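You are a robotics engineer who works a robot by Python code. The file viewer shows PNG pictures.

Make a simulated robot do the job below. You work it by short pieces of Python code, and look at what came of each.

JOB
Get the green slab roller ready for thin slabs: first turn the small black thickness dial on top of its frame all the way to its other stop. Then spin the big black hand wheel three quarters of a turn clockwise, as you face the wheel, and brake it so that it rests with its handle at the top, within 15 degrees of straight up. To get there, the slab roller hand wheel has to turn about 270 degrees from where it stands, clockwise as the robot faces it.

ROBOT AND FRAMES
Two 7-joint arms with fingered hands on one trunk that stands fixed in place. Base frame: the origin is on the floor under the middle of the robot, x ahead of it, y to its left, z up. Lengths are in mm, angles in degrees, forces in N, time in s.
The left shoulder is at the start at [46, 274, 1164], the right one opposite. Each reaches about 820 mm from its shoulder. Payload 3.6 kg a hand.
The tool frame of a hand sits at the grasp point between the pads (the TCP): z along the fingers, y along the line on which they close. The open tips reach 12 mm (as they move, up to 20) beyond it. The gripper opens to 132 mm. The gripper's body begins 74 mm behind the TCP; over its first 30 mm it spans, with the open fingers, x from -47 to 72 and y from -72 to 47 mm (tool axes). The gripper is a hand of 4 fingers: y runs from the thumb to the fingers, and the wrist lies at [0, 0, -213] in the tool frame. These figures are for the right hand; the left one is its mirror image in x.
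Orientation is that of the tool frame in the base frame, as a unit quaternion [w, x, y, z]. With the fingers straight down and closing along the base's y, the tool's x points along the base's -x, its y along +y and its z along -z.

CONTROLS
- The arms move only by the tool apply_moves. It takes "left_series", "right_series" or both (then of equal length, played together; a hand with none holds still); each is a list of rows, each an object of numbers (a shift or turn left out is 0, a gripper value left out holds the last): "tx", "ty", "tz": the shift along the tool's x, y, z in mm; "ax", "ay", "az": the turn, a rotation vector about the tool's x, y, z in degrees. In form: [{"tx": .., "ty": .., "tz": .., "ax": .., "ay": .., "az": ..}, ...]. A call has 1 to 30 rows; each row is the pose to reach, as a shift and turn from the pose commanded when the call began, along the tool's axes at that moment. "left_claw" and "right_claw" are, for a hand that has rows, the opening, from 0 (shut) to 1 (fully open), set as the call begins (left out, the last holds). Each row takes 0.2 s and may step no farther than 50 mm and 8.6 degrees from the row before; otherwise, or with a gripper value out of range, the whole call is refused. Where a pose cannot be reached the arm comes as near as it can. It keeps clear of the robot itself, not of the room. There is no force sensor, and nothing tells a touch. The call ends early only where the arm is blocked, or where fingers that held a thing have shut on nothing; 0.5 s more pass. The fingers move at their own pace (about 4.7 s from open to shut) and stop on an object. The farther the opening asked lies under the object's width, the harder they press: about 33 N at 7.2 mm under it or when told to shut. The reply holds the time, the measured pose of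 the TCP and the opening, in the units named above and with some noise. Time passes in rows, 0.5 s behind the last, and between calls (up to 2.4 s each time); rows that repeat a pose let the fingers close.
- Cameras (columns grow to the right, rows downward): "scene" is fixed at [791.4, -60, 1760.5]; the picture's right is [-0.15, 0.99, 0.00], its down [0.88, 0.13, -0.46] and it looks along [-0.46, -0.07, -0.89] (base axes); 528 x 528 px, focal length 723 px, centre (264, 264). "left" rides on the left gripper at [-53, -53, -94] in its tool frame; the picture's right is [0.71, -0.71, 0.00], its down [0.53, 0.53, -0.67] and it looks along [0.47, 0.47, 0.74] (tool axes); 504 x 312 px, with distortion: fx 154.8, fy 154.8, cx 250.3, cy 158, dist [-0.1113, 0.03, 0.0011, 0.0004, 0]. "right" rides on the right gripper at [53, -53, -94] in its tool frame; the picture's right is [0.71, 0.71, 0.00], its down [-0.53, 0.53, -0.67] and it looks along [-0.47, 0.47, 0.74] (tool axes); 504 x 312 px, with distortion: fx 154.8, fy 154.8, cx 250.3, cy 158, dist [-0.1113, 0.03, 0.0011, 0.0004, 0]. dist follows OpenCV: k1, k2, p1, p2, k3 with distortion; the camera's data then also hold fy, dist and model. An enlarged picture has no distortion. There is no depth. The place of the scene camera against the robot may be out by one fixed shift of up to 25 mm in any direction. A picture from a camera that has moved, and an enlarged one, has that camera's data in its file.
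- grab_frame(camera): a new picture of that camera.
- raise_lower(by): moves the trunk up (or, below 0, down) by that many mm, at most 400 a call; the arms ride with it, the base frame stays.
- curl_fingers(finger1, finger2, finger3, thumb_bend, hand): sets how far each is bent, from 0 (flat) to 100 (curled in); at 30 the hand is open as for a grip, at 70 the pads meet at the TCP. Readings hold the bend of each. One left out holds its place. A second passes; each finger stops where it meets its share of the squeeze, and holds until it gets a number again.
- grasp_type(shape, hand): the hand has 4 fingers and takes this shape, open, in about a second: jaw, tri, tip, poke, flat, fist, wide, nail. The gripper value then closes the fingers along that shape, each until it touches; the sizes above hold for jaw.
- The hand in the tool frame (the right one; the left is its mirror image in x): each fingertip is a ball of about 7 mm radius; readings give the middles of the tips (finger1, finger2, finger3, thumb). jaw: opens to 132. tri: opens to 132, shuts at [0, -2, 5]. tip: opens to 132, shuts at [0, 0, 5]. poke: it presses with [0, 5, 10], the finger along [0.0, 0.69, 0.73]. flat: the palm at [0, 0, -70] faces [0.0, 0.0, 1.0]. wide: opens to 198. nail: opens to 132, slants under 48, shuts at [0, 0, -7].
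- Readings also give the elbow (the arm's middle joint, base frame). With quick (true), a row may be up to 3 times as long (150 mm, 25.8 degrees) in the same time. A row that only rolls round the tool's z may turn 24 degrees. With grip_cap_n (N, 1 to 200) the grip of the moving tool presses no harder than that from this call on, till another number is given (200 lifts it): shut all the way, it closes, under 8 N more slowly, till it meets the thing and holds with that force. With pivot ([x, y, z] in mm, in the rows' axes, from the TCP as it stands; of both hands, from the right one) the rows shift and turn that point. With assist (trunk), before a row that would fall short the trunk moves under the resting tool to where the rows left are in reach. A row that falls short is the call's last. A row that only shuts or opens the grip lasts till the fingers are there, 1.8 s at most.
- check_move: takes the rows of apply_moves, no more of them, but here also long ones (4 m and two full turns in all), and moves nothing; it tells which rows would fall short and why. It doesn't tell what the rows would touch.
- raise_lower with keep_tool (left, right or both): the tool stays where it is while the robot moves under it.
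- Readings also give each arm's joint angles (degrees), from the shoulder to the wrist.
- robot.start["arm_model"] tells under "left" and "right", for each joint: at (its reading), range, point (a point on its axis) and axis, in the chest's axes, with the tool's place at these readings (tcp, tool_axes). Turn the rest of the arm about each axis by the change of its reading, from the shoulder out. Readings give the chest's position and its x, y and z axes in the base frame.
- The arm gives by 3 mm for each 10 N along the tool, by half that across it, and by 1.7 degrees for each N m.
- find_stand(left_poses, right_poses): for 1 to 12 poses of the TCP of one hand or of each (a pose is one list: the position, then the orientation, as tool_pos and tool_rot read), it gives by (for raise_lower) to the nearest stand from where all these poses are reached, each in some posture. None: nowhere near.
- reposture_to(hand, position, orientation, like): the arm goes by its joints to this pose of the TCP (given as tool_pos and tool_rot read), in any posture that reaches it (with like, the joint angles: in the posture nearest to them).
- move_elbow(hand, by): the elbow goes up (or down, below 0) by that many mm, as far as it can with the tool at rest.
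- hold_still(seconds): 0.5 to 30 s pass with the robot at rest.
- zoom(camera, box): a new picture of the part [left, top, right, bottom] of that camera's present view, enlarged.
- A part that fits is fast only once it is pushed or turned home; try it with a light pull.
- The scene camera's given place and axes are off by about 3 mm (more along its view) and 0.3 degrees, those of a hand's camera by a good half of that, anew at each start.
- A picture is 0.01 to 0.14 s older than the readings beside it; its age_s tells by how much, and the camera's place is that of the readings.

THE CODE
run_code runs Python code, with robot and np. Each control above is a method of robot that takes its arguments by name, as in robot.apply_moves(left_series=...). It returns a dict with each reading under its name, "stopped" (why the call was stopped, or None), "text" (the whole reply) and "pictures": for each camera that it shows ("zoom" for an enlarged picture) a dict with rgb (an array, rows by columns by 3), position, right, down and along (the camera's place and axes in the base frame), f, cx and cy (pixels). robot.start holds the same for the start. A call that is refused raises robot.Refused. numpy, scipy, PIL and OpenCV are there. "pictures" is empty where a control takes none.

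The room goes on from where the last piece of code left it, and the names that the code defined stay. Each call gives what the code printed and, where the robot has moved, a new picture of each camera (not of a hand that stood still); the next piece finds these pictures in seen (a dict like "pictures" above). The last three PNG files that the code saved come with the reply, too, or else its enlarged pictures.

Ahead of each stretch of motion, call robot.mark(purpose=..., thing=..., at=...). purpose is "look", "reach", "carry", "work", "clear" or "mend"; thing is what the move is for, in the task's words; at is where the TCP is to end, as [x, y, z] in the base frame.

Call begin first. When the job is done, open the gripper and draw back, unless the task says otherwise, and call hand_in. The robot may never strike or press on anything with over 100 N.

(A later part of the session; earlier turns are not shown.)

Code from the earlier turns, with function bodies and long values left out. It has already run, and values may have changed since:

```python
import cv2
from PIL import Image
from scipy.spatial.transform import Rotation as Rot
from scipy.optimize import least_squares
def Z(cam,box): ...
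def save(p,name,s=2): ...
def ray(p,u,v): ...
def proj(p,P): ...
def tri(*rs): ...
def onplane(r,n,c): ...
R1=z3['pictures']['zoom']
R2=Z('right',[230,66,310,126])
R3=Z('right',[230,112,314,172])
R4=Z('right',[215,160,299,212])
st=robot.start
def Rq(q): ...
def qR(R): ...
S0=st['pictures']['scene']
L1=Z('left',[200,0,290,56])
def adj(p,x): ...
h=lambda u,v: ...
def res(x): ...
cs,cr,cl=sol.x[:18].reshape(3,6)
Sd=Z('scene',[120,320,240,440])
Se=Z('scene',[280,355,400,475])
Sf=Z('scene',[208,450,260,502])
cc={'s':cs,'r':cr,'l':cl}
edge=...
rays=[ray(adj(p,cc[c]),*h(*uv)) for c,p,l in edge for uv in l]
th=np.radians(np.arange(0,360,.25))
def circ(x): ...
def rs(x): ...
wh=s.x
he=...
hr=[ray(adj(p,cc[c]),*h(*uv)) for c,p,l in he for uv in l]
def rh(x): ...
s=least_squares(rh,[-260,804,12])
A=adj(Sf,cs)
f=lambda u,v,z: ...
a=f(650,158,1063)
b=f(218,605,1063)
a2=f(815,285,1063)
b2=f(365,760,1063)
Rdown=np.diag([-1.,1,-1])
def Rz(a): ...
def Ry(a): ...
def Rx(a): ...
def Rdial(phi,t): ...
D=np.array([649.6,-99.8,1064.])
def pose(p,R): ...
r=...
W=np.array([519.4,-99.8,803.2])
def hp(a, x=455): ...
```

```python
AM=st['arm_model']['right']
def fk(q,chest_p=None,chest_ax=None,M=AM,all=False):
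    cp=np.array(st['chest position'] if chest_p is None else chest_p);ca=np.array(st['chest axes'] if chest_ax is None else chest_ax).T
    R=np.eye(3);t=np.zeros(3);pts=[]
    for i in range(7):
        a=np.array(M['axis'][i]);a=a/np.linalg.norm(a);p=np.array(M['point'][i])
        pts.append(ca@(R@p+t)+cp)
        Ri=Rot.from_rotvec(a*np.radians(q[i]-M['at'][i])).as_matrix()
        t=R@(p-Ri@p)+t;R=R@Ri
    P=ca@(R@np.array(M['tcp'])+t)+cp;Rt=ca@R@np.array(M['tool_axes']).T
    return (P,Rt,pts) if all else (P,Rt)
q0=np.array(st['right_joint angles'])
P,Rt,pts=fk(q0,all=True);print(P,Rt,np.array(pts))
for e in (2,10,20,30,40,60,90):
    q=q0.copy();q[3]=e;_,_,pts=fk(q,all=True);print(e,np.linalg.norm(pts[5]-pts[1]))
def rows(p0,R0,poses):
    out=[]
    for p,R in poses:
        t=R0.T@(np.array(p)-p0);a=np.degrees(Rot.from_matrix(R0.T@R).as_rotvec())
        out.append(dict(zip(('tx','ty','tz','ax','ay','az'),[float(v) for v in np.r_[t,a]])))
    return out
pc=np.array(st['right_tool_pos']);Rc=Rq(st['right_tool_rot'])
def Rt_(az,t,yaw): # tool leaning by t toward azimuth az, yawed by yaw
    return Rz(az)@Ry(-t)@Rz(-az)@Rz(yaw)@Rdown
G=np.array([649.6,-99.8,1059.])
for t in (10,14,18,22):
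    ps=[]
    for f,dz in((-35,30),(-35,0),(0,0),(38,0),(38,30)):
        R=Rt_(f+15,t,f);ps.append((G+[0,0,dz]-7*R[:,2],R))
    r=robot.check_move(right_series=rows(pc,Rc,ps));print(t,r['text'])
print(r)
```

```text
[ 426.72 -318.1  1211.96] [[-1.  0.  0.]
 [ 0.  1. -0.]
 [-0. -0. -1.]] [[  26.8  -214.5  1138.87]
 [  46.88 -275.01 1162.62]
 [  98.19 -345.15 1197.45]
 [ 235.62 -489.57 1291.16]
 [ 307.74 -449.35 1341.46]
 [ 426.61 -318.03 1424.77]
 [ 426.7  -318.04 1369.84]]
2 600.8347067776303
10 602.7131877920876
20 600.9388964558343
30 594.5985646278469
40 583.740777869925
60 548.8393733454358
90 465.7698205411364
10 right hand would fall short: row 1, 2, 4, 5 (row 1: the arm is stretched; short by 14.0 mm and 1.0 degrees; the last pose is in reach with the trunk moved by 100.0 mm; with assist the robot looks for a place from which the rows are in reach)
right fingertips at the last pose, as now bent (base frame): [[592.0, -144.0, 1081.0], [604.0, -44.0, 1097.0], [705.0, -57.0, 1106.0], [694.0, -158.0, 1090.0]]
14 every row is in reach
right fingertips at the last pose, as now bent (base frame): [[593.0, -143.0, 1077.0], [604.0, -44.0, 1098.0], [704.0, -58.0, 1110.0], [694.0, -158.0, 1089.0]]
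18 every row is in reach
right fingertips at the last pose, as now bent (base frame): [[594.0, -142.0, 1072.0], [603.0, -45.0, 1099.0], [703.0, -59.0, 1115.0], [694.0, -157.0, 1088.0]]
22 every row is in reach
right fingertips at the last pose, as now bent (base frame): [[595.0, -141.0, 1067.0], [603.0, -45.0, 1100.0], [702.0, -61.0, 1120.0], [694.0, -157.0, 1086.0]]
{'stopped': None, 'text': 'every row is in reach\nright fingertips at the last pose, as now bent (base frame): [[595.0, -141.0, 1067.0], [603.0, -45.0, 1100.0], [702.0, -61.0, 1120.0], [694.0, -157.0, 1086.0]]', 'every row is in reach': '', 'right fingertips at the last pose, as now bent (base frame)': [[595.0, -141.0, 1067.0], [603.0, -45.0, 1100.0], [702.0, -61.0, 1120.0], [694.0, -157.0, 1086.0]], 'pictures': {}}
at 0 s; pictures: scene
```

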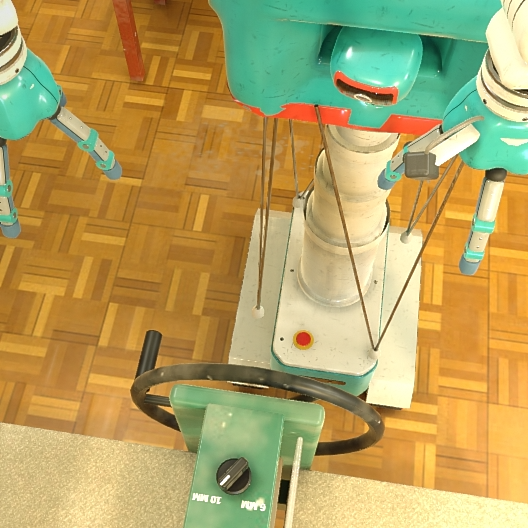

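```python
from scipy.spatial.transform import Slerp
cmd=[pc.copy(),Rc.copy()]
def ease(s): return s*s*(3-2*s)
def slerp(Ra,Rb,s): return Ra@Rot.from_rotvec(s*Rot.from_matrix(Ra.T@Rb).as_rotvec()).as_matrix()
def bez(P,s):
    P=[np.array(p,float) for p in P]
    while len(P)>1: P=[a+(b-a)*s for a,b in zip(P,P[1:])]
    return P[0]
def go(poses,**kw):
    r=robot.apply_moves(right_series=rows(cmd[0],cmd[1],poses),**kw)
    if r['stopped'] is None: cmd[0],cmd[1]=np.array(poses[-1][0],float),poses[-1][1]
    else: cmd[0],cmd[1]=np.array(r['right_tool_pos']),Rq(r['right_tool_rot'])
    print(r['text']);print('aim',poses[-1][0],np.array(qR(poses[-1][1])).round(4).tolist())
    return r
def chk(poses):
    r=robot.check_move(right_series=rows(cmd[0],cmd[1],poses));print(r['text']);return r
def Rd(f): return Rt_(f+15,15,f)
G=np.array([649.6,-99.8,1060.])
Rg=Rd(-35.1);pg=G-7*Rg[:,2];ppre=pg-40*Rg[:,2]
N=15
path=[(bez([pc,ppre-70*Rg[:,2],ppre],ease(i/N)),slerp(Rc,Rg,ease(min(1,i/(N-2))))) for i in range(1,N+1)]
r=chk(path+[(pg,Rg)]+[(G-7*Rd(f)[:,2],Rd(f)) for f in(-20,0,20,40)])
if 'every row' in r['text']:
    robot.mark(purpose='reach',thing='thickness dial',at=pg.tolist())
    r=go(path,right_claw=46/132)
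```

```text
every row is in reach
right fingertips at the last pose, as now bent (base frame): [[595.0, -145.0, 1046.0], [602.0, -46.0, 1069.0], [702.0, -56.0, 1083.0], [696.0, -156.0, 1060.0]]
time_s: 4.2
left_tool_pos: [412.9, 75.8, 1225.4]
left_tool_rot: [-0.001, 0.0, 1.0, 0.0]
left_finger_gap: 132.0
left_shape: jaw
left_bend: [30.0, 30.0, 30.0, 30.0]
left_fingertips: [[-73.1, -0.3, 4.9], [0.1, 73.5, 5.0], [73.3, 0.7, 5.5], [-0.3, -72.2, 5.4]]
left_joint angles: [113.2, 37.5, -57.3, 79.4, -66.9, 115.0, -14.5]
left_elbow: [321.7, 313.9, 1307.4]
right_tool_pos: [637.6, -95.2, 1108.1]
right_tool_rot: [0.13, 0.298, 0.946, -0.007]
right_finger_gap: 45.2
right_shape: jaw
right_bend: [56.0, 56.0, 56.0, 56.0]
right_fingertips: [[28.7, 0.1, 5.1], [-0.1, 28.9, 5.8], [-28.9, 0.2, 4.8], [-0.9, -29.2, 5.1]]
right_joint angles: [111.0, 19.0, -84.8, 32.1, 97.9, -91.0, -19.9]
right_elbow: [339.3, -222.4, 1257.4]
right joints allow a turn about the tool's z of: [190.0, -150.0]
trunk travel left (down, up): [-415.0, 261.0]
chest position: [8.0, 0.0, 1138.5]
chest axes: [[0.9995, -0.0001, -0.0331], [0.0001, 1.0, 0.0], [0.0331, 0.0, 0.9995]]
aim [ 638.18  -95.62 1105.4 ] [0.1304, 0.299, 0.9453, -0.0058]
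at 4 s; pictures: scene, right
```

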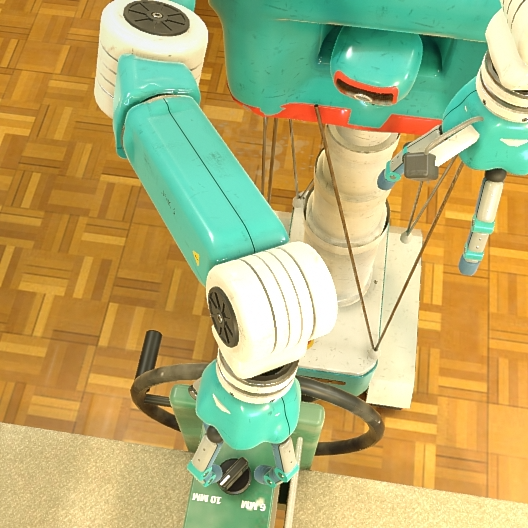

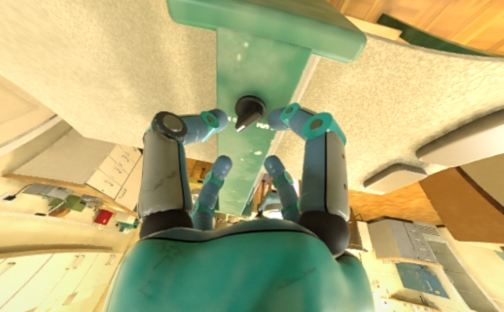

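```python
R5=Z('right',[205,82,295,138]);Sg=Z('scene',[180,420,300,528])
print({a:b for a,b in R5.items() if a!='rgb'})
def draw(p,curves,name,s=2):
    im=cv2.resize(p['rgb'],None,fx=s,fy=s,interpolation=cv2.INTER_CUBIC).copy()
    for c in curves:
        uv=proj(p,np.array(c,float))*s
        if len(uv)==1: cv2.circle(im,tuple(int(v) for v in uv[0]),4,(255,0,0),-1)
        else: cv2.polylines(im,[np.round(uv*16).astype(np.int32)],False,(255,0,0),1,cv2.LINE_AA,4)
    Image.fromarray(im).save(name)
def dialmodel(c,f,zt=1066.5):
    a=np.radians(np.arange(0,361,10))
    cur=[np.c_[c[0]+17*np.cos(a),c[1]+17*np.sin(a),a*0+z] for z in(zt-26,)]
    b=np.array([[17,5,0],[17,-5,0],[-17,-5,0],[-17,5,0],[17,5,0]])@Rz(f).T
    cur+=[b+[c[0],c[1],zt]]
    cur+=[np.array([[5,0,0],[16.2,0,0]])@Rz(f).T+[c[0],c[1],zt]]
    return cur
def tips(r): return np.array(r['right_fingertips'])@Rq(r['right_tool_rot']).T+np.array(r['right_tool_pos'])
T=tips(r)
draw(R5,dialmodel(G,-35.1)+[[t] for t in T],'a.png');draw(adj(Sg,cs),dialmodel(G,-35.1)+[[t] for t in T],'b.png');save(R5,'c.png')
for i in range(4):
    g=robot.grab_frame(camera='right');print(g['pictures']['right']['position'],g.get('right_tool_pos'))
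print(np.array(r['right_tool_pos'])+Rq(r['right_tool_rot'])@[53,-53,-94])
```

```text
{'position': array([ 541.8, -102. , 1181.9]), 'right': array([-0.16,  0.98, -0.13]), 'down': array([0.55, 0.2 , 0.81]), 'along': array([ 0.82,  0.06, -0.57]), 'f': 821.3, 'cx': 253.9, 'cy': 418.9, 'age_s': 0.028}
[ 541.8 -102.  1181.9] None
[ 541.8 -102.  1181.9] None
[ 541.8 -102.  1181.9] None
[ 541.8 -102.  1181.9] None
[ 543.13 -100.5  1182.27]
at 4 s; pictures: a.png, b.png, c.png
```

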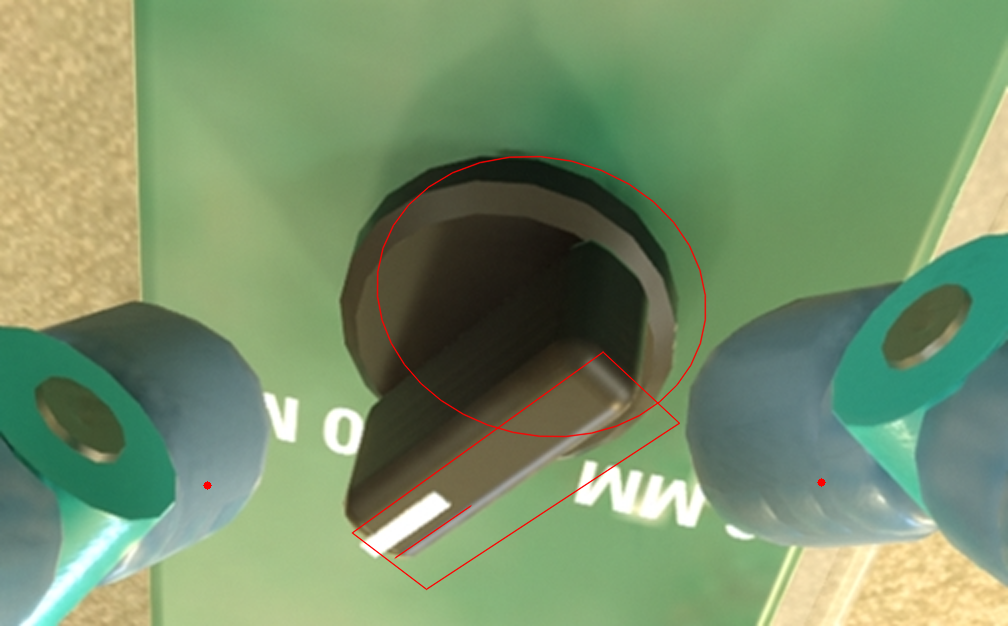

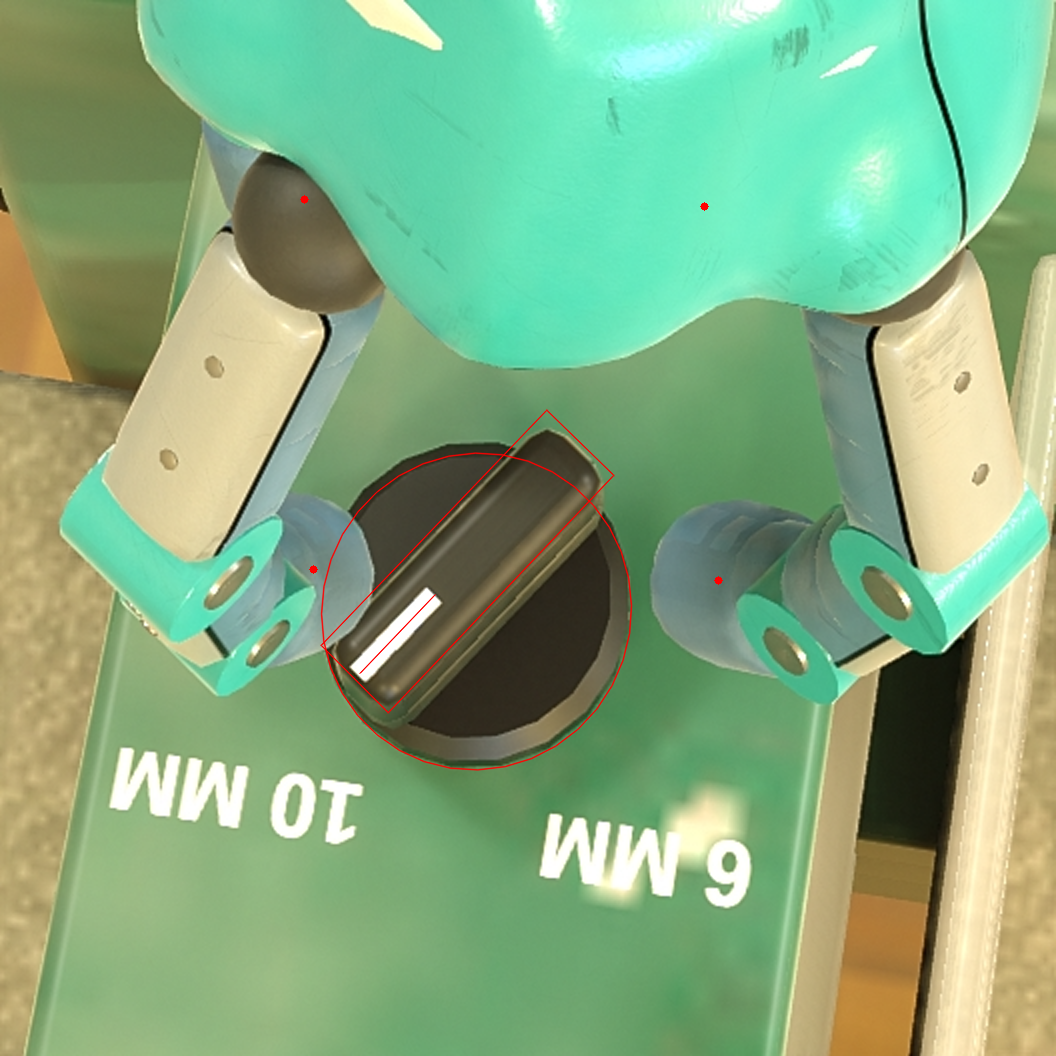

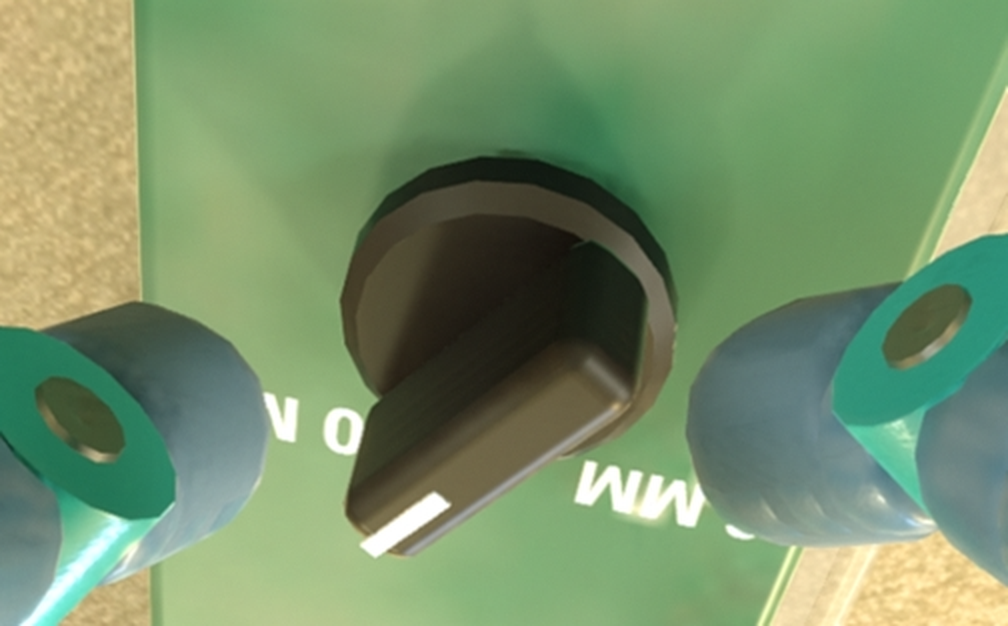

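```python
R6=Z('right',[200,135,300,197])
draw(R6,[[t] for t in T],'a.png')
print(T)
```

```text
[[ 616.25  -79.46 1096.01]
 [ 655.42  -72.01 1104.38]
 [ 661.67 -111.7  1110.7 ]
 [ 623.04 -120.18 1101.52]]
at 4 s; pictures: a.png
```

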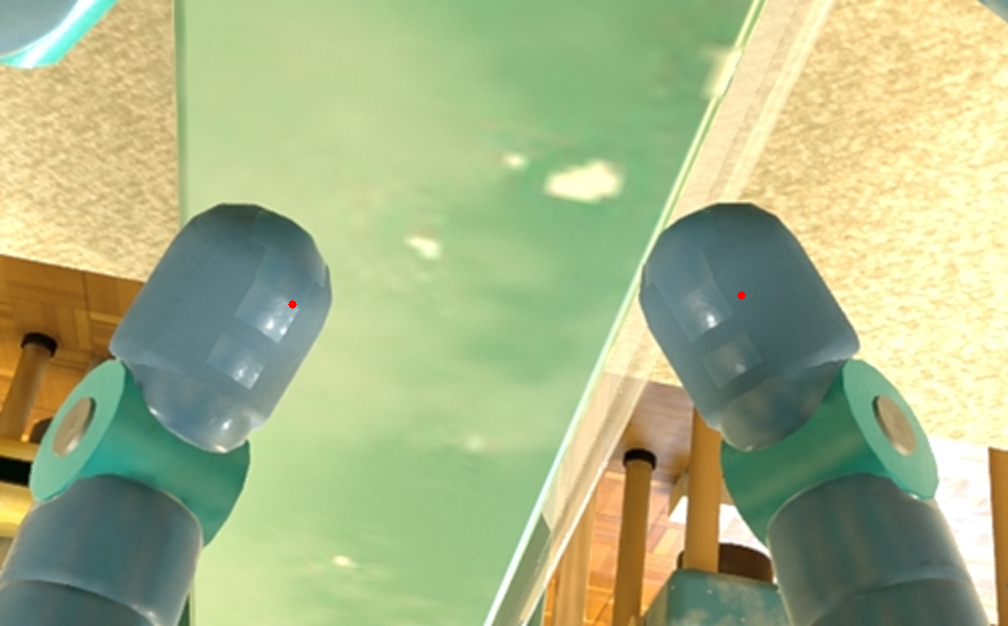

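```python
Rn=Rq(r['right_tool_rot']);pn=np.array(r['right_tool_pos'])
Tn=np.array([[29,0,5.1],[0,29,5.1],[-29,0,5.1],[0,-29,5.1]])@Rn.T+pn
kn=[('r',R6,h(724,284),Tn[1],.5),('r',R6,h(248,285),Tn[2],.5),('r',R5,h(810,428),Tn[0],1),('r',R5,h(148,428),Tn[3],1),('s',Sg,h(724,580),Tn[1],.7),('s',Sg,h(303,573),Tn[2],.7)]
ob={'m1':[('s',Sg,h(434,595)),('r',R5,h(443,500))],'m2':[('s',Sg,h(358,674)),('r',R5,h(367,550))],'M':[('s',Sg,h(549,814)),('r',R5,h(584,461))]}
def res2(x):
    c={'s':cs+np.r_[x[:3],0,0,0],'r':x[3:9]};P=x[9:].reshape(-1,3)
    o=list(x[:3]/2)+list(x[3:6]/2)+list(x[6:9]/.25)
    for k,p,uv,X,sg in kn:
        oo,d=ray(adj(p,c[k]),*uv);o+=list(np.cross(X-oo,d)/sg)
    for n,X in zip(ob,P):
        for k,p,uv in ob[n]:
            oo,d=ray(adj(p,c[k]),*uv);o+=list(np.cross(X-oo,d)/.2)
    return o
s=least_squares(res2,np.r_[np.zeros(9),[654,-103,1066,663,-109,1066,670,-90,1040]]);print(s.x.reshape(-1,3))
```

```text
[[  -0.32    0.35   -0.61]
 [   3.59    2.79   -1.07]
 [   0.11    0.      0.09]
 [ 654.04 -102.12 1068.84]
 [ 663.12 -108.6  1068.37]
 [ 669.83  -88.06 1041.98]]
at 4 s; pictures: none, as the robot has not moved
```

```python
G=np.array([650.0,-99.7,1058.7])
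pg=G-5*Rg[:,2];p0=cmd[0].copy()
r=go([(p0+(pg-p0)*ease(i/5),Rg) for i in range(1,6)])
if r['stopped'] is None:
    r=go([(pg,Rg)],right_claw=0,grip_cap_n=18)
print(tips(r))
R5=Z('right',[195,105,305,173]);Sg=Z('scene',[180,420,300,528])
save(R5,'a.png');save(Sg,'b.png')
```

```text
time_s: 5.6
left_tool_pos: [412.9, 75.8, 1225.4]
left_tool_rot: [-0.001, 0.0, 1.0, 0.0]
left_finger_gap: 132.0
left_shape: jaw
left_bend: [30.0, 30.0, 30.0, 30.0]
left_fingertips: [[-73.1, -0.3, 4.9], [0.1, 73.5, 5.0], [73.3, 0.7, 5.5], [-0.3, -72.2, 5.4]]
left_joint angles: [113.2, 37.5, -57.2, 79.4, -66.9, 115.0, -14.5]
left_elbow: [318.8, 316.6, 1309.7]
right_tool_pos: [647.9, -100.2, 1067.2]
right_tool_rot: [0.13, 0.298, 0.946, -0.007]
right_finger_gap: 45.2
right_shape: jaw
right_bend: [56.0, 56.0, 56.0, 56.0]
right_fingertips: [[28.7, 0.1, 5.1], [-0.1, 28.9, 5.8], [-28.9, 0.2, 4.8], [-0.9, -29.2, 5.1]]
right_joint angles: [106.9, 18.4, -84.8, 32.6, 95.8, -87.4, -19.6]
right_elbow: [346.7, -228.3, 1232.9]
right joints allow a turn about the tool's z of: [190.0, -150.0]
trunk travel left (down, up): [-415.0, 261.0]
chest position: [8.0, 0.0, 1138.5]
chest axes: [[0.9995, -0.0001, -0.0331], [0.0001, 1.0, 0.0], [0.0331, 0.0, 0.9995]]
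aim [ 648.78  -99.26 1063.53] [0.1304, 0.299, 0.9453, -0.0058]
time_s: 7.8
left_tool_pos: [413.2, 75.8, 1225.3]
left_tool_rot: [-0.001, 0.0, 1.0, 0.0]
left_finger_gap: 132.0
left_shape: jaw
left_bend: [30.0, 30.0, 30.0, 30.0]
left_fingertips: [[-73.1, -0.3, 4.9], [0.1, 73.5, 5.0], [73.3, 0.7, 5.5], [-0.3, -72.2, 5.4]]
left_joint angles: [113.2, 37.5, -57.2, 79.4, -66.9, 115.0, -14.5]
left_elbow: [318.8, 316.6, 1309.7]
right_tool_pos: [647.8, -100.0, 1065.8]
right_tool_rot: [0.127, 0.297, 0.946, -0.006]
right_finger_gap: 14.7
right_shape: jaw
right_bend: [62.0, 69.0, 61.0, 68.0]
right_fingertips: [[19.4, 0.3, 4.2], [-0.2, 9.0, 5.0], [-21.8, 0.0, 4.4], [0.0, -7.9, 3.7]]
right_joint angles: [106.9, 18.3, -84.8, 32.4, 95.9, -87.5, -19.8]
right_elbow: [348.2, -225.9, 1234.4]
right joints allow a turn about the tool's z of: [190.0, -150.0]
trunk travel left (down, up): [-415.0, 261.0]
chest position: [7.7, 0.3, 1137.6]
chest axes: [[0.9994, 0.0, -0.0335], [0.0, 1.0, 0.0001], [0.0335, -0.0001, 0.9994]]
aim [ 648.78  -99.26 1063.53] [0.1304, 0.299, 0.9453, -0.0058]
[[ 633.62  -89.24 1057.02]
 [ 654.22  -93.14 1061.59]
 [ 666.09 -112.61 1066.86]
 [ 644.22 -106.83 1061.71]]
at 8 s; pictures: scene, right, a.png, b.png
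```

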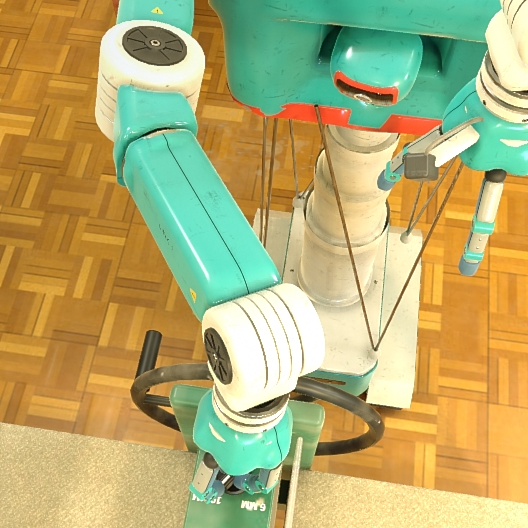

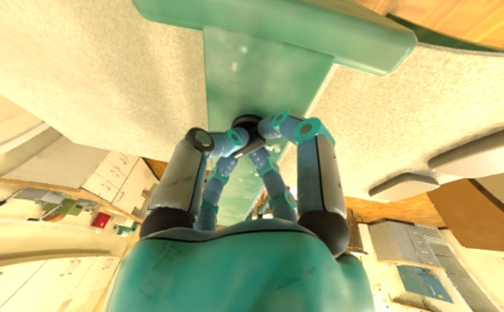

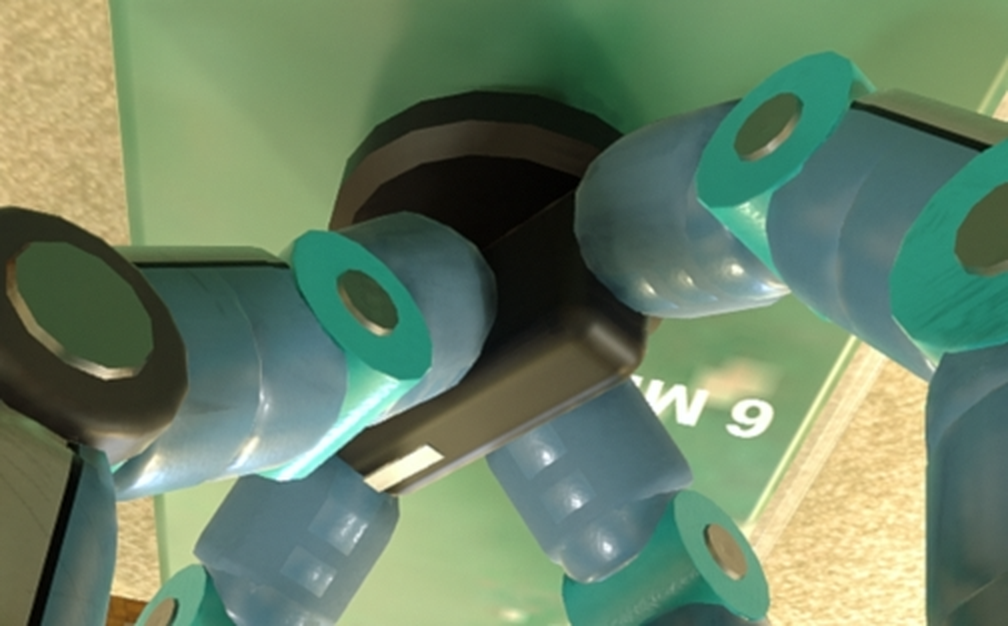

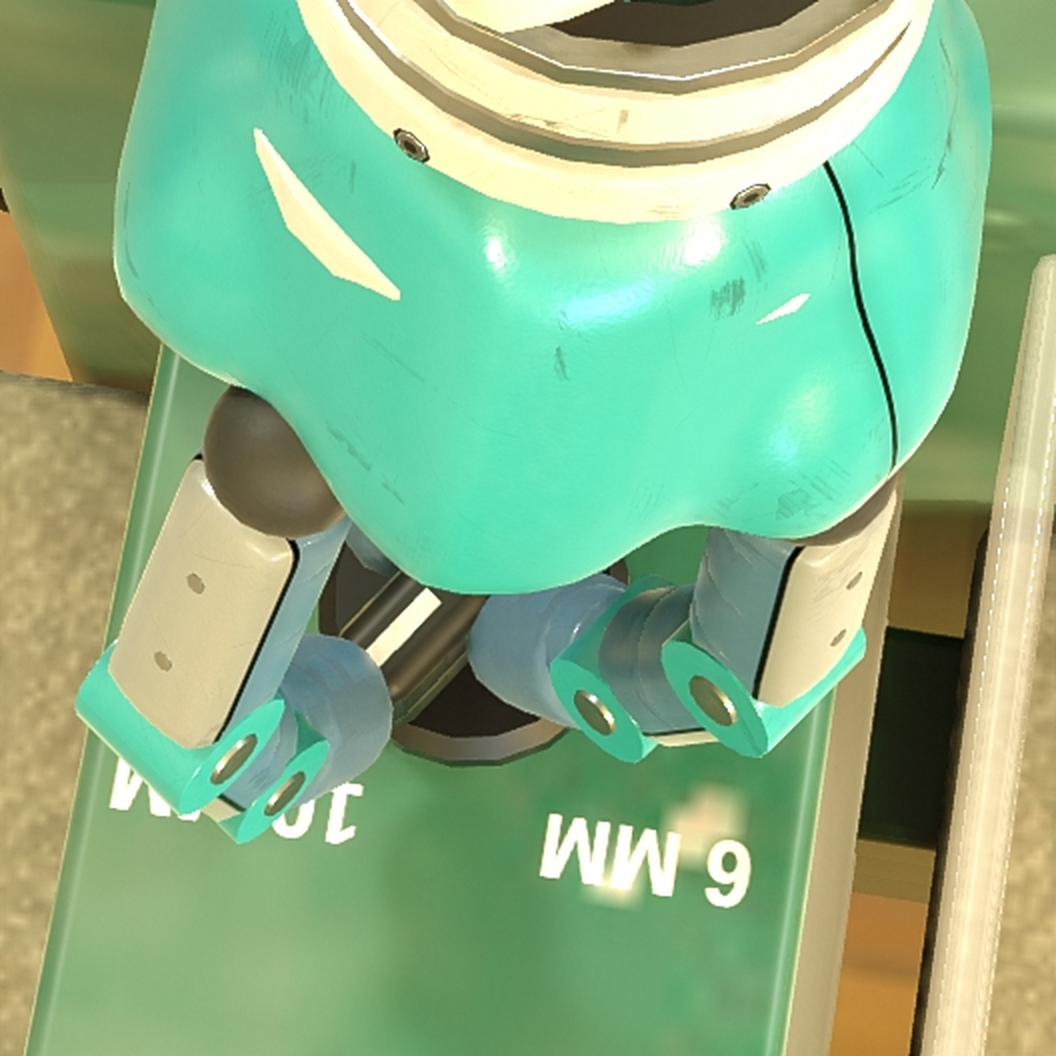

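```python
N=14
path=[]
for i in range(1,N+1):
    f=-35.1+75*ease(i/N);R=Rd(f);path.append((G-5*R[:,2],R))
c=chk(path)
if 'every row' in c['text']:
    robot.mark(purpose='work',thing='thickness dial',at=path[-1][0].tolist())
    r=go(path)
print(tips(r))
R5=Z('right',[195,105,305,173]);Sg=Z('scene',[195,436,283,524])
save(R5,'a.png');draw(adj(Sg,cs),dialmodel([649.6,-99.8],35.1),'b.png')
```

```text
every row is in reach
right fingertips at the last pose, as now bent (base frame): [[634.0, -113.0, 1057.0], [643.0, -93.0, 1062.0], [666.0, -87.0, 1067.0], [654.0, -106.0, 1062.0]]
time_s: 11.1
left_tool_pos: [413.1, 75.8, 1225.5]
left_tool_rot: [-0.001, 0.0, 1.0, 0.0]
left_finger_gap: 132.0
left_shape: jaw
left_bend: [30.0, 30.0, 30.0, 30.0]
left_fingertips: [[-73.1, -0.3, 4.9], [0.1, 73.5, 5.0], [73.3, 0.7, 5.5], [-0.3, -72.2, 5.4]]
left_joint angles: [113.2, 37.5, -57.2, 79.4, -66.8, 115.0, -14.4]
left_elbow: [319.7, 316.7, 1304.4]
right_tool_pos: [648.9, -101.9, 1064.6]
right_tool_rot: [0.108, -0.335, 0.933, 0.075]
right_finger_gap: 14.6
right_shape: jaw
right_bend: [62.0, 69.0, 61.0, 68.0]
right_fingertips: [[19.4, 0.3, 4.2], [-0.2, 9.0, 5.0], [-21.8, 0.0, 4.4], [0.0, -7.9, 3.7]]
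right_joint angles: [101.8, 23.7, -73.5, 32.0, 102.1, -86.0, -99.5]
right_elbow: [351.5, -260.5, 1223.6]
right joints allow a turn about the tool's z of: [270.0, -70.0]
trunk travel left (down, up): [-415.0, 261.0]
chest position: [8.0, 0.1, 1137.5]
chest axes: [[0.9994, 0.0, -0.0338], [0.0, 1.0, 0.0003], [0.0338, -0.0003, 0.9994]]
aim [ 649.26 -100.76 1063.53] [0.107, -0.3383, 0.9319, 0.0748]
[[ 634.75 -112.59 1055.68]
 [ 644.04  -93.84 1060.43]
 [ 665.96  -87.69 1065.84]
 [ 654.53 -107.15 1060.49]]
at 11 s; pictures: scene, right, a.png, b.png
```

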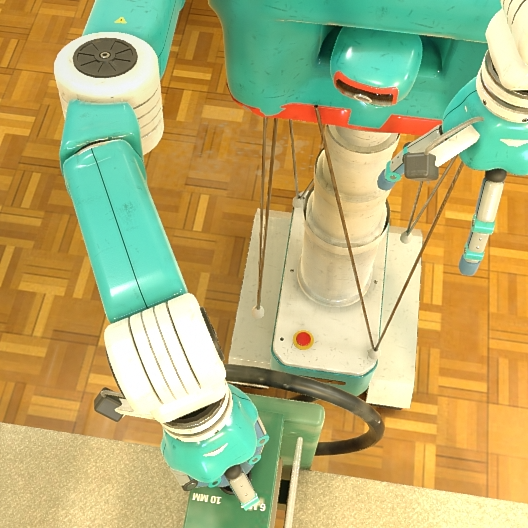

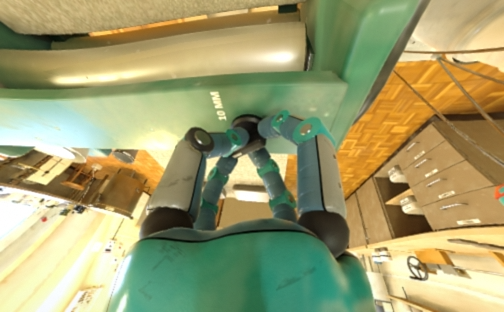

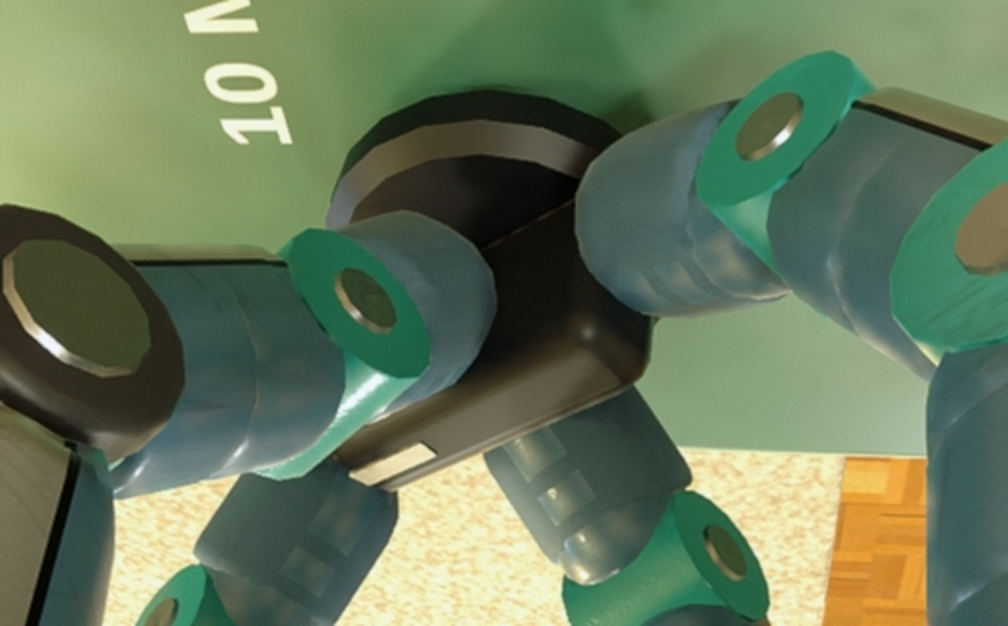

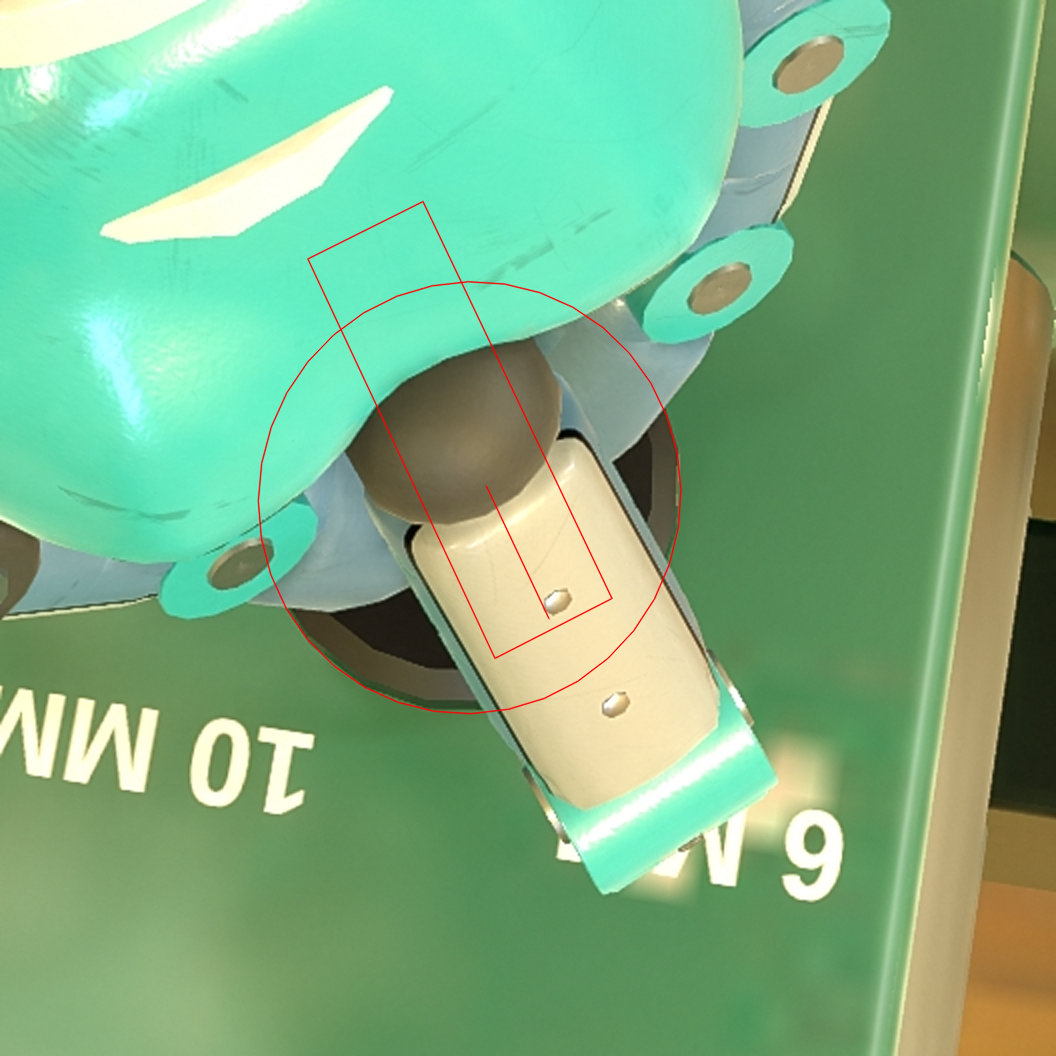

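```python
f=lambda u,v,z:onplane(ray(R5,*h(u,v)),[0,0,1],z)
for (a,b,z) in [((428,450),(360,480),1067.5),((620,392),(410,487),1066.5),((840,455),(700,449),1041)]:
    A_=f(*a,z);B_=f(*b,z);print(A_,B_,np.degrees(np.arctan2(*(B_-A_)[[1,0]])))
Rl=cmd[1];up=(cmd[0]-45*Rl[:,2],Rl)
def Rw(roll,t=90,az=0): return Rz(az)@Ry(-t)@Rdown@Rz(roll)
for roll in (-90,-45,0,45,90):
    ps=[up,(np.array([500,-200,1100.]),slerp(Rl,Rw(roll),.4)),(np.array([400,-260,930.]),slerp(Rl,Rw(roll),.85)),(hp(0,390),Rw(roll))]+[(hp(a,468),Rw(roll)) for a in range(0,271,15)]+[(hp(270,390),Rw(roll))]
    print(roll);c=chk(ps)
```

```text
[ 655.66  -98.93 1067.5 ] [ 662.95  -93.84 1067.5 ] 34.86853093117493
[ 638.24 -106.68 1066.5 ] [ 658.72  -91.64 1066.5 ] 36.30395446566611
[ 616.75  -65.44 1041.  ] [ 632.75  -65.59 1041.  ] -0.5343342128890817
-90
right hand would fall short: row 3, 4, 5, 14, 15 (row 3: joint 4 at its end (1 is at the shoulder); short by 119.0 mm and 25.0 degrees; another posture of the arm reaches the last pose; with assist the robot looks for a place from which the rows are in reach)
right fingertips at the last pose, as now bent (base frame): [[393.0, -120.0, 966.0], [394.0, -100.0, 957.0], [394.0, -78.0, 966.0], [393.0, -100.0, 974.0]]
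-45
right hand would fall short: row 3, 4, 5, 7, 11, 12, 13, 14, 15, 16, 17, 18, 19, 20, 21, 22, 23, 24 (row 3: joint 4 at its end (1 is at the shoulder); short by 129.0 mm and 23.0 degrees; another posture of the arm reaches the last pose; with assist the robot looks for a place from which the rows are in reach)
right fingertips at the last pose, as now bent (base frame): [[393.0, -114.0, 952.0], [394.0, -94.0, 959.0], [394.0, -85.0, 981.0], [393.0, -106.0, 971.0]]
0
right hand would fall short: row 3, 4, 5, 10, 14, 15, 24 (row 3: joint 4 at its end (1 is at the shoulder); short by 132.0 mm and 24.0 degrees; another posture of the arm reaches the last pose; with assist the robot looks for a place from which the rows are in reach)
right fingertips at the last pose, as now bent (base frame): [[393.0, -100.0, 946.0], [394.0, -91.0, 966.0], [394.0, -100.0, 988.0], [393.0, -108.0, 966.0]]
45
right hand would fall short: row 3, 4, 11, 14, 15 (row 3: joint 4 at its end (1 is at the shoulder); short by 123.0 mm and 29.0 degrees; another posture of the arm reaches the last pose; with assist the robot looks for a place from which the rows are in reach)
right fingertips at the last pose, as now bent (base frame): [[393.0, -86.0, 952.0], [394.0, -94.0, 972.0], [394.0, -116.0, 981.0], [393.0, -106.0, 960.0]]
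90
right hand would fall short: row 3, 11, 13, 14, 15 (row 3: joint 4 at its end (1 is at the shoulder); short by 83.0 mm and 25.0 degrees; another posture of the arm reaches the last pose; with assist the robot looks for a place from which the rows are in reach)
right fingertips at the last pose, as now bent (base frame): [[393.0, -80.0, 966.0], [394.0, -100.0, 975.0], [394.0, -122.0, 966.0], [393.0, -100.0, 958.0]]
at 11 s; pictures: scene
```

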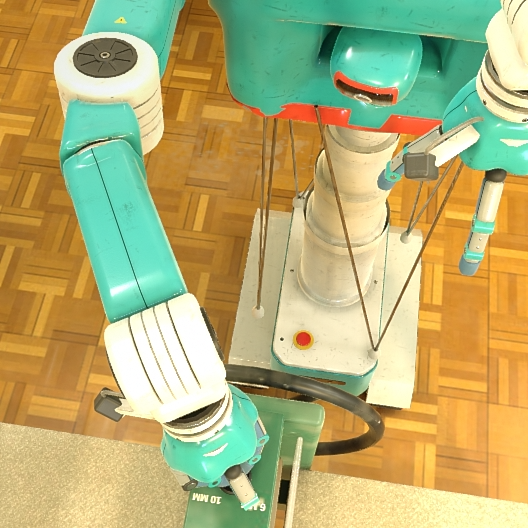

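```python
rng_=np.array(AM['range'])
def ikstep(q,p,R,it=30):
    q=q.copy()
    for _ in range(it):
        P,Rt=fk(q)
        e=np.r_[(p-P)/200,Rot.from_matrix(R@Rt.T).as_rotvec()]
        if np.linalg.norm(e)<2e-3:break
        J=np.zeros((6,7))
        for i in range(7):
            d=q.copy();d[i]+=.1;P2,R2_=fk(d)
            J[:,i]=np.r_[(P2-P)/200,Rot.from_matrix(R2_@Rt.T).as_rotvec()]/np.radians(.1)
        dq=np.degrees(J.T@np.linalg.solve(J@J.T+1e-3*np.eye(6),e))
        q+=dq*min(1,8/np.abs(dq).max())
    return q
def sim(poses,q,show=1):
    q=np.array(q,float)
    for i,(p,R) in enumerate(poses):
        q=ikstep(q,p,R);P,Rt,pts=fk(q,all=True)
        if i%show==0 or i==len(poses)-1: print(i+1,p.round(),q.round(),'el',pts[3].round(),'wr',pts[5].round())
    return q
def Raim(d,roll):
    d=np.array(d,float);d/=np.linalg.norm(d)
    ax=np.cross([1,0,0],d);n=np.linalg.norm(ax)
    Q=np.eye(3) if n<1e-9 else Rot.from_rotvec(ax/n*np.arcsin(n)).as_matrix()
    return Q@Rw(roll)
def crank(a,roll0,roll1,lean=14,x=468):
    s=a/270;l=np.tan(np.radians(lean))*np.sin(np.pi*s)
    return hp(a,x),Raim([1,l*.7,-l*.7],roll0+(roll1-roll0)*s)
qn=r['right_joint angles']
def transit(roll,N=20):
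    pe,Re=crank(0,roll,roll);pe=pe-[75,0,0]
    return [(bez([up[0],[520,-200,1130],[380,-300,900],pe],i/N),slerp(Rl,Re,(i/N)**2)) for i in range(1,N+1)]
q=sim([up]+transit(0),qn,2)
q=sim([crank(a,0,0) for a in range(0,271,10)],q,2)
```

```text
1 [ 643. -110. 1107.] [ 105.   24.  -73.   29.  103.  -90. -102.] el [ 349. -258. 1242.] wr [ 611. -155. 1313.]
3 [ 605. -137. 1107.] [101.  40. -72.  58. 103. -87. -88.] el [ 341. -346. 1245.] wr [ 571. -183. 1312.]
5 [ 568. -164. 1094.] [ 98.  51. -71.  79. 102. -82. -79.] el [ 320. -408. 1241.] wr [ 525. -212. 1296.]
7 [ 532. -190. 1070.] [ 93.  62. -71.  97.  98. -76. -71.] el [ 290. -460. 1232.] wr [ 474. -240. 1268.]
9 [ 498. -213. 1038.] [ 88.  71. -72. 113.  90. -67. -62.] el [ 254. -503. 1222.] wr [ 420. -266. 1229.]
11 [ 467. -234. 1000.] [ 81.  80. -73. 127.  75. -58. -49.] el [ 217. -535. 1210.] wr [ 365. -288. 1179.]
13 [ 440. -250.  959.] [ 70.  85. -75. 139.  49. -52. -31.] el [ 186. -556. 1187.] wr [ 310. -304. 1118.]
15 [ 418. -262.  916.] [ 53.  84. -75. 145.  14. -55. -12.] el [ 165. -569. 1143.] wr [ 259. -312. 1049.]
17 [ 402. -268.  874.] [ 35.  77. -76. 143. -20. -62.   1.] el [ 146. -568. 1076.] wr [ 217. -308.  971.]
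19 [ 394. -268.  836.] [ 22.  66. -77. 133. -48. -69.  11.] el [ 122. -549. 1002.] wr [ 189. -292.  888.]
21 [ 393. -260.  803.] [ 16.  52. -77. 116. -70. -77.  22.] el [ 106. -507.  934.] wr [ 180. -260.  803.]
1 [ 468. -260.  803.] [ 23.  49. -73. 107. -63. -71.  24.] el [ 147. -493.  937.] wr [ 255. -260.  803.]
3 [ 468. -250.  748.] [ 23.  45. -76.  97. -66. -67.  31.] el [ 147. -473.  919.] wr [ 256. -259.  757.]
5 [ 468. -223.  700.] [ 23.  37. -78.  86. -69. -65.  36.] el [ 153. -440.  897.] wr [ 256. -239.  717.]
7 [ 468. -180.  664.] [ 24.  29. -80.  75. -70. -63.  38.] el [ 159. -399.  877.] wr [ 258. -204.  688.]
9 [ 468. -128.  645.] [ 25.  20. -81.  67. -70. -62.  38.] el [ 165. -354.  864.] wr [ 259. -157.  675.]
11 [468. -72. 645.] [ 27.  13. -81.  63. -68. -61.  34.] el [ 169. -313.  859.] wr [ 260. -105.  679.]
13 [468. -20. 664.] [ 28.   7. -80.  62. -65. -61.  28.] el [ 174. -280.  859.] wr [261. -55. 700.]
15 [468.  23. 700.] [ 29.   3. -78.  66. -61. -63.  19.] el [ 179. -260.  863.] wr [261. -13. 736.]
17 [468.  51. 748.] [ 31.   2. -75.  73. -57. -66.  10.] el [ 185. -250.  867.] wr [261.  16. 783.]
19 [468.  61. 803.] [ 32.   2. -73.  82. -53. -71.   0.] el [ 193. -250.  871.] wr [260.  29. 835.]
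21 [468.  51. 858.] [ 34.   4. -70.  93. -50. -76.  -8.] el [ 202. -260.  876.] wr [259.  24. 885.]
23 [468.  23. 906.] [ 34.   8. -67. 103. -48. -80. -15.] el [ 210. -279.  880.] wr [257.   3. 926.]
25 [468. -20. 942.] [ 34.  13. -65. 113. -48. -83. -19.] el [ 213. -310.  883.] wr [256. -32. 955.]
27 [468. -72. 961.] [ 32.  21. -62. 121. -48. -84. -20.] el [ 207. -351.  888.] wr [255. -76. 965.]
28 [ 468. -100.  964.] [ 31.  25. -61. 124. -48. -83. -19.] el [ 200. -374.  890.] wr [ 255. -100.  963.]
at 11 s; pictures: none, as the robot has not moved
```

```python
def handpts(rt=32):
    P=[]
    for d in([1,0],[0,1],[-1,0],[0,-1]):
        for rr,z,rad in[(rt,5,8),(rt+12,-10,10),(rt+24,-28,11),((rt+24+30)/2,-55,11),(30,-82,14)]:
            P.append([d[0]*rr,d[1]*rr,z,rad])
    P+=[[0,0,-112,44],[53,-53,-100,25],[0,0,-160,40],[0,0,-213,55]]
    return np.array(P,float)
def boxd(P,lo,hi): return np.linalg.norm(np.maximum(0,np.maximum(np.array(lo)-P,P-np.array(hi))),axis=1)
def clear(p,R,a=0,rt=32):
    H=handpts(rt);P=H[:,:3]@R.T+p
    d={}
    rr=np.hypot(P[:,1]-W[1],P[:,2]-W[2])
    d['wheel']=np.hypot(np.maximum(rr-160,0),P[:,0]-W[0])-10
    c=hp(a);d['handle']=np.hypot(np.maximum(0,np.hypot(P[:,1]-c[1],P[:,2]-c[2])-12),np.maximum(0,np.maximum(425-P[:,0],P[:,0]-510)))
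    d['frame']=boxd(P,[555,-185,700],[1200,-15,1042])
    d['dial']=boxd(P,[632,-117,1040],[667,-83,1067])
    d['table']=boxd(P,[550,-1200,0],[1300,600,800])
    return {k:float((v-H[:,3]).min().round()) for k,v in d.items()}
print('table edge',[onplane(ray(adj(S0,cs),60,431),[0,0,1],z) for z in(700,750,800)])
print('table edge',[onplane(ray(adj(R1,cr),100,47),[0,0,1],z) for z in(700,750,800)])
def transit(roll,N=25):
    pe,Re=crank(0,roll,roll);pe=pe-[76,0,0]
    p0=cmd[0];out=[]
    ctrl=[p0,p0-120*Rl[:,2],[560,-230,1150],[440,-420,900],[350,-350,770],pe-[30,0,0],pe]
    for i in range(1,N+1):
        s=.5*ease(i/N)+.5*i/N
        out.append((bez(ctrl,s),slerp(Rl,Re,ease(np.clip((s-.12)/.88,0,1)))))
    return out
for roll in (0,):
    tp=transit(roll);q=sim(tp,qn,2)
    prev=(cmd[0],cmd[1])
    for p,R in tp:
        print(p.round(),round(np.linalg.norm(p-prev[0])),round(np.degrees(Rot.from_matrix(prev[1].T@R).magnitude()),1),clear(p,R));prev=(p,R)
```

```text
table edge [array([ 556.81, -386.02,  700.  ]), array([ 567.69, -370.21,  750.  ]), array([ 578.57, -354.4 ,  800.  ])]
table edge [array([ 638.28, -413.9 ,  700.  ]), array([ 616.34, -410.31,  750.  ]), array([ 594.4 , -406.71,  800.  ])]
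1 [ 646. -105. 1078.] [ 103.   24.  -73.   31.  102.  -87. -101.] el [ 353. -260. 1227.] wr [ 615. -150. 1283.]
3 [ 636. -120. 1105.] [104.  29. -73.  38. 103. -89. -98.] el [ 350. -286. 1242.] wr [ 604. -165. 1310.]
5 [ 615. -149. 1117.] [102.  39. -72.  52. 104. -89. -93.] el [ 342. -337. 1249.] wr [ 582. -195. 1322.]
7 [ 584. -191. 1103.] [ 98.  53. -71.  74. 103. -84. -84.] el [ 316. -414. 1242.] wr [ 538. -239. 1305.]
9 [ 542. -241. 1061.] [ 89.  69. -70.  99.  96. -71. -75.] el [ 264. -493. 1224.] wr [ 470. -292. 1254.]
11 [ 495. -285.  998.] [ 77.  85. -72. 121.  78. -52. -60.] el [ 191. -551. 1207.] wr [ 386. -339. 1173.]
13 [ 449. -314.  929.] [ 55.  93. -72. 136.  33. -39. -27.] el [ 136. -578. 1181.] wr [ 301. -366. 1073.]
15 [ 412. -323.  869.] [ 28.  87. -67. 138. -18. -47.   3.] el [ 108. -586. 1115.] wr [ 231. -365.  974.]
17 [ 387. -312.  828.] [ 13.  74. -67. 132. -47. -57.  13.] el [  83. -573. 1034.] wr [ 187. -341.  894.]
19 [ 376. -293.  808.] [  8.  63. -68. 125. -63. -65.  18.] el [  68. -546.  974.] wr [ 167. -309.  842.]
21 [ 377. -274.  802.] [  7.  55. -69. 120. -71. -69.  20.] el [  66. -522.  940.] wr [ 165. -280.  815.]
23 [ 384. -263.  802.] [  8.  51. -68. 117. -73. -70.  20.] el [  70. -507.  925.] wr [ 171. -264.  805.]
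25 [ 392. -260.  803.] [  9.  50. -68. 116. -73. -70.  20.] el [  75. -503.  921.] wr [ 179. -260.  803.]
[ 646. -105. 1078.] 15 0.0 {'wheel': 128.0, 'handle': 297.0, 'frame': 15.0, 'dial': 3.0, 'table': 257.0}
[ 642. -111. 1092.] 16 0.0 {'wheel': 136.0, 'handle': 305.0, 'frame': 29.0, 'dial': 14.0, 'table': 271.0}
[ 636. -120. 1105.] 17 0.0 {'wheel': 143.0, 'handle': 310.0, 'frame': 42.0, 'dial': 30.0, 'table': 284.0}
[ 627. -133. 1113.] 18 0.0 {'wheel': 147.0, 'handle': 311.0, 'frame': 50.0, 'dial': 41.0, 'table': 292.0}
[ 615. -149. 1117.] 20 0.3 {'wheel': 147.0, 'handle': 305.0, 'frame': 54.0, 'dial': 46.0, 'table': 296.0}
[ 601. -169. 1113.] 25 1.3 {'wheel': 142.0, 'handle': 293.0, 'frame': 50.0, 'dial': 52.0, 'table': 292.0}
[ 584. -191. 1103.] 30 2.4 {'wheel': 133.0, 'handle': 274.0, 'frame': 44.0, 'dial': 64.0, 'table': 280.0}
[ 564. -216. 1085.] 36 3.5 {'wheel': 117.0, 'handle': 249.0, 'frame': 33.0, 'dial': 86.0, 'table': 261.0}
[ 542. -241. 1061.] 41 4.5 {'wheel': 100.0, 'handle': 220.0, 'frame': 36.0, 'dial': 111.0, 'table': 237.0}
[ 519. -264. 1032.] 44 5.4 {'wheel': 85.0, 'handle': 189.0, 'frame': 54.0, 'dial': 142.0, 'table': 210.0}
[ 495. -285.  998.] 46 6.2 {'wheel': 76.0, 'handle': 157.0, 'frame': 80.0, 'dial': 177.0, 'table': 183.0}
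[ 472. -302.  964.] 45 6.8 {'wheel': 75.0, 'handle': 126.0, 'frame': 110.0, 'dial': 211.0, 'table': 161.0}
[ 449. -314.  929.] 43 7.1 {'wheel': 81.0, 'handle': 98.0, 'frame': 136.0, 'dial': 245.0, 'table': 146.0}
[ 429. -321.  897.] 38 7.2 {'wheel': 89.0, 'handle': 73.0, 'frame': 156.0, 'dial': 277.0, 'table': 136.0}
[ 412. -323.  869.] 33 7.1 {'wheel': 98.0, 'handle': 51.0, 'frame': 172.0, 'dial': 304.0, 'table': 135.0}
[ 397. -319.  846.] 27 6.7 {'wheel': 106.0, 'handle': 38.0, 'frame': 182.0, 'dial': 326.0, 'table': 141.0}
[ 387. -312.  828.] 22 6.2 {'wheel': 112.0, 'handle': 34.0, 'frame': 186.0, 'dial': 340.0, 'table': 148.0}
[ 380. -303.  816.] 17 5.5 {'wheel': 117.0, 'handle': 36.0, 'frame': 186.0, 'dial': 350.0, 'table': 154.0}
[ 376. -293.  808.] 13 4.6 {'wheel': 119.0, 'handle': 38.0, 'frame': 184.0, 'dial': 354.0, 'table': 158.0}
[ 376. -283.  804.] 11 3.7 {'wheel': 120.0, 'handle': 38.0, 'frame': 180.0, 'dial': 354.0, 'table': 160.0}
[ 377. -274.  802.] 9 2.8 {'wheel': 118.0, 'handle': 36.0, 'frame': 175.0, 'dial': 351.0, 'table': 159.0}
[ 380. -268.  802.] 7 2.0 {'wheel': 116.0, 'handle': 34.0, 'frame': 170.0, 'dial': 346.0, 'table': 156.0}
[ 384. -263.  802.] 6 1.2 {'wheel': 112.0, 'handle': 32.0, 'frame': 164.0, 'dial': 342.0, 'table': 153.0}
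[ 388. -261.  803.] 5 0.6 {'wheel': 108.0, 'handle': 29.0, 'frame': 160.0, 'dial': 338.0, 'table': 149.0}
[ 392. -260.  803.] 4 0.2 {'wheel': 104.0, 'handle': 26.0, 'frame': 156.0, 'dial': 335.0, 'table': 145.0}
at 11 s; pictures: none, as the robot has not moved
```

```python
for roll,roll1,lean in((0,0,14),(-20,-20,14),(-40,-40,14),(-40,0,14),(20,20,14)):
    tp=transit(roll)
    ps=tp[2::2]+[crank(a,roll,roll1,lean) for a in np.linspace(0,270,16)]+[crank(270,roll,roll1,lean,x=385)]
    print(roll,roll1,lean,len(ps));c=chk(ps)
```

```text
0 0 14 29
every row is in reach
right fingertips at the last pose, as now bent (base frame): [[388.0, -100.0, 946.0], [389.0, -91.0, 966.0], [389.0, -100.0, 988.0], [388.0, -108.0, 966.0]]
-20 -20 14 29
every row is in reach
right fingertips at the last pose, as now bent (base frame): [[388.0, -107.0, 947.0], [389.0, -92.0, 963.0], [389.0, -93.0, 986.0], [388.0, -108.0, 968.0]]
-40 -40 14 29
every row is in reach
right fingertips at the last pose, as now bent (base frame): [[388.0, -113.0, 950.0], [389.0, -93.0, 960.0], [389.0, -86.0, 982.0], [388.0, -106.0, 971.0]]
-40 0 14 29
every row is in reach
right fingertips at the last pose, as now bent (base frame): [[388.0, -100.0, 946.0], [389.0, -91.0, 966.0], [389.0, -100.0, 988.0], [388.0, -108.0, 966.0]]
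20 20 14 29
every row is in reach
right fingertips at the last pose, as now bent (base frame): [[388.0, -93.0, 947.0], [389.0, -92.0, 969.0], [389.0, -108.0, 986.0], [388.0, -108.0, 963.0]]
at 11 s; pictures: scene
```

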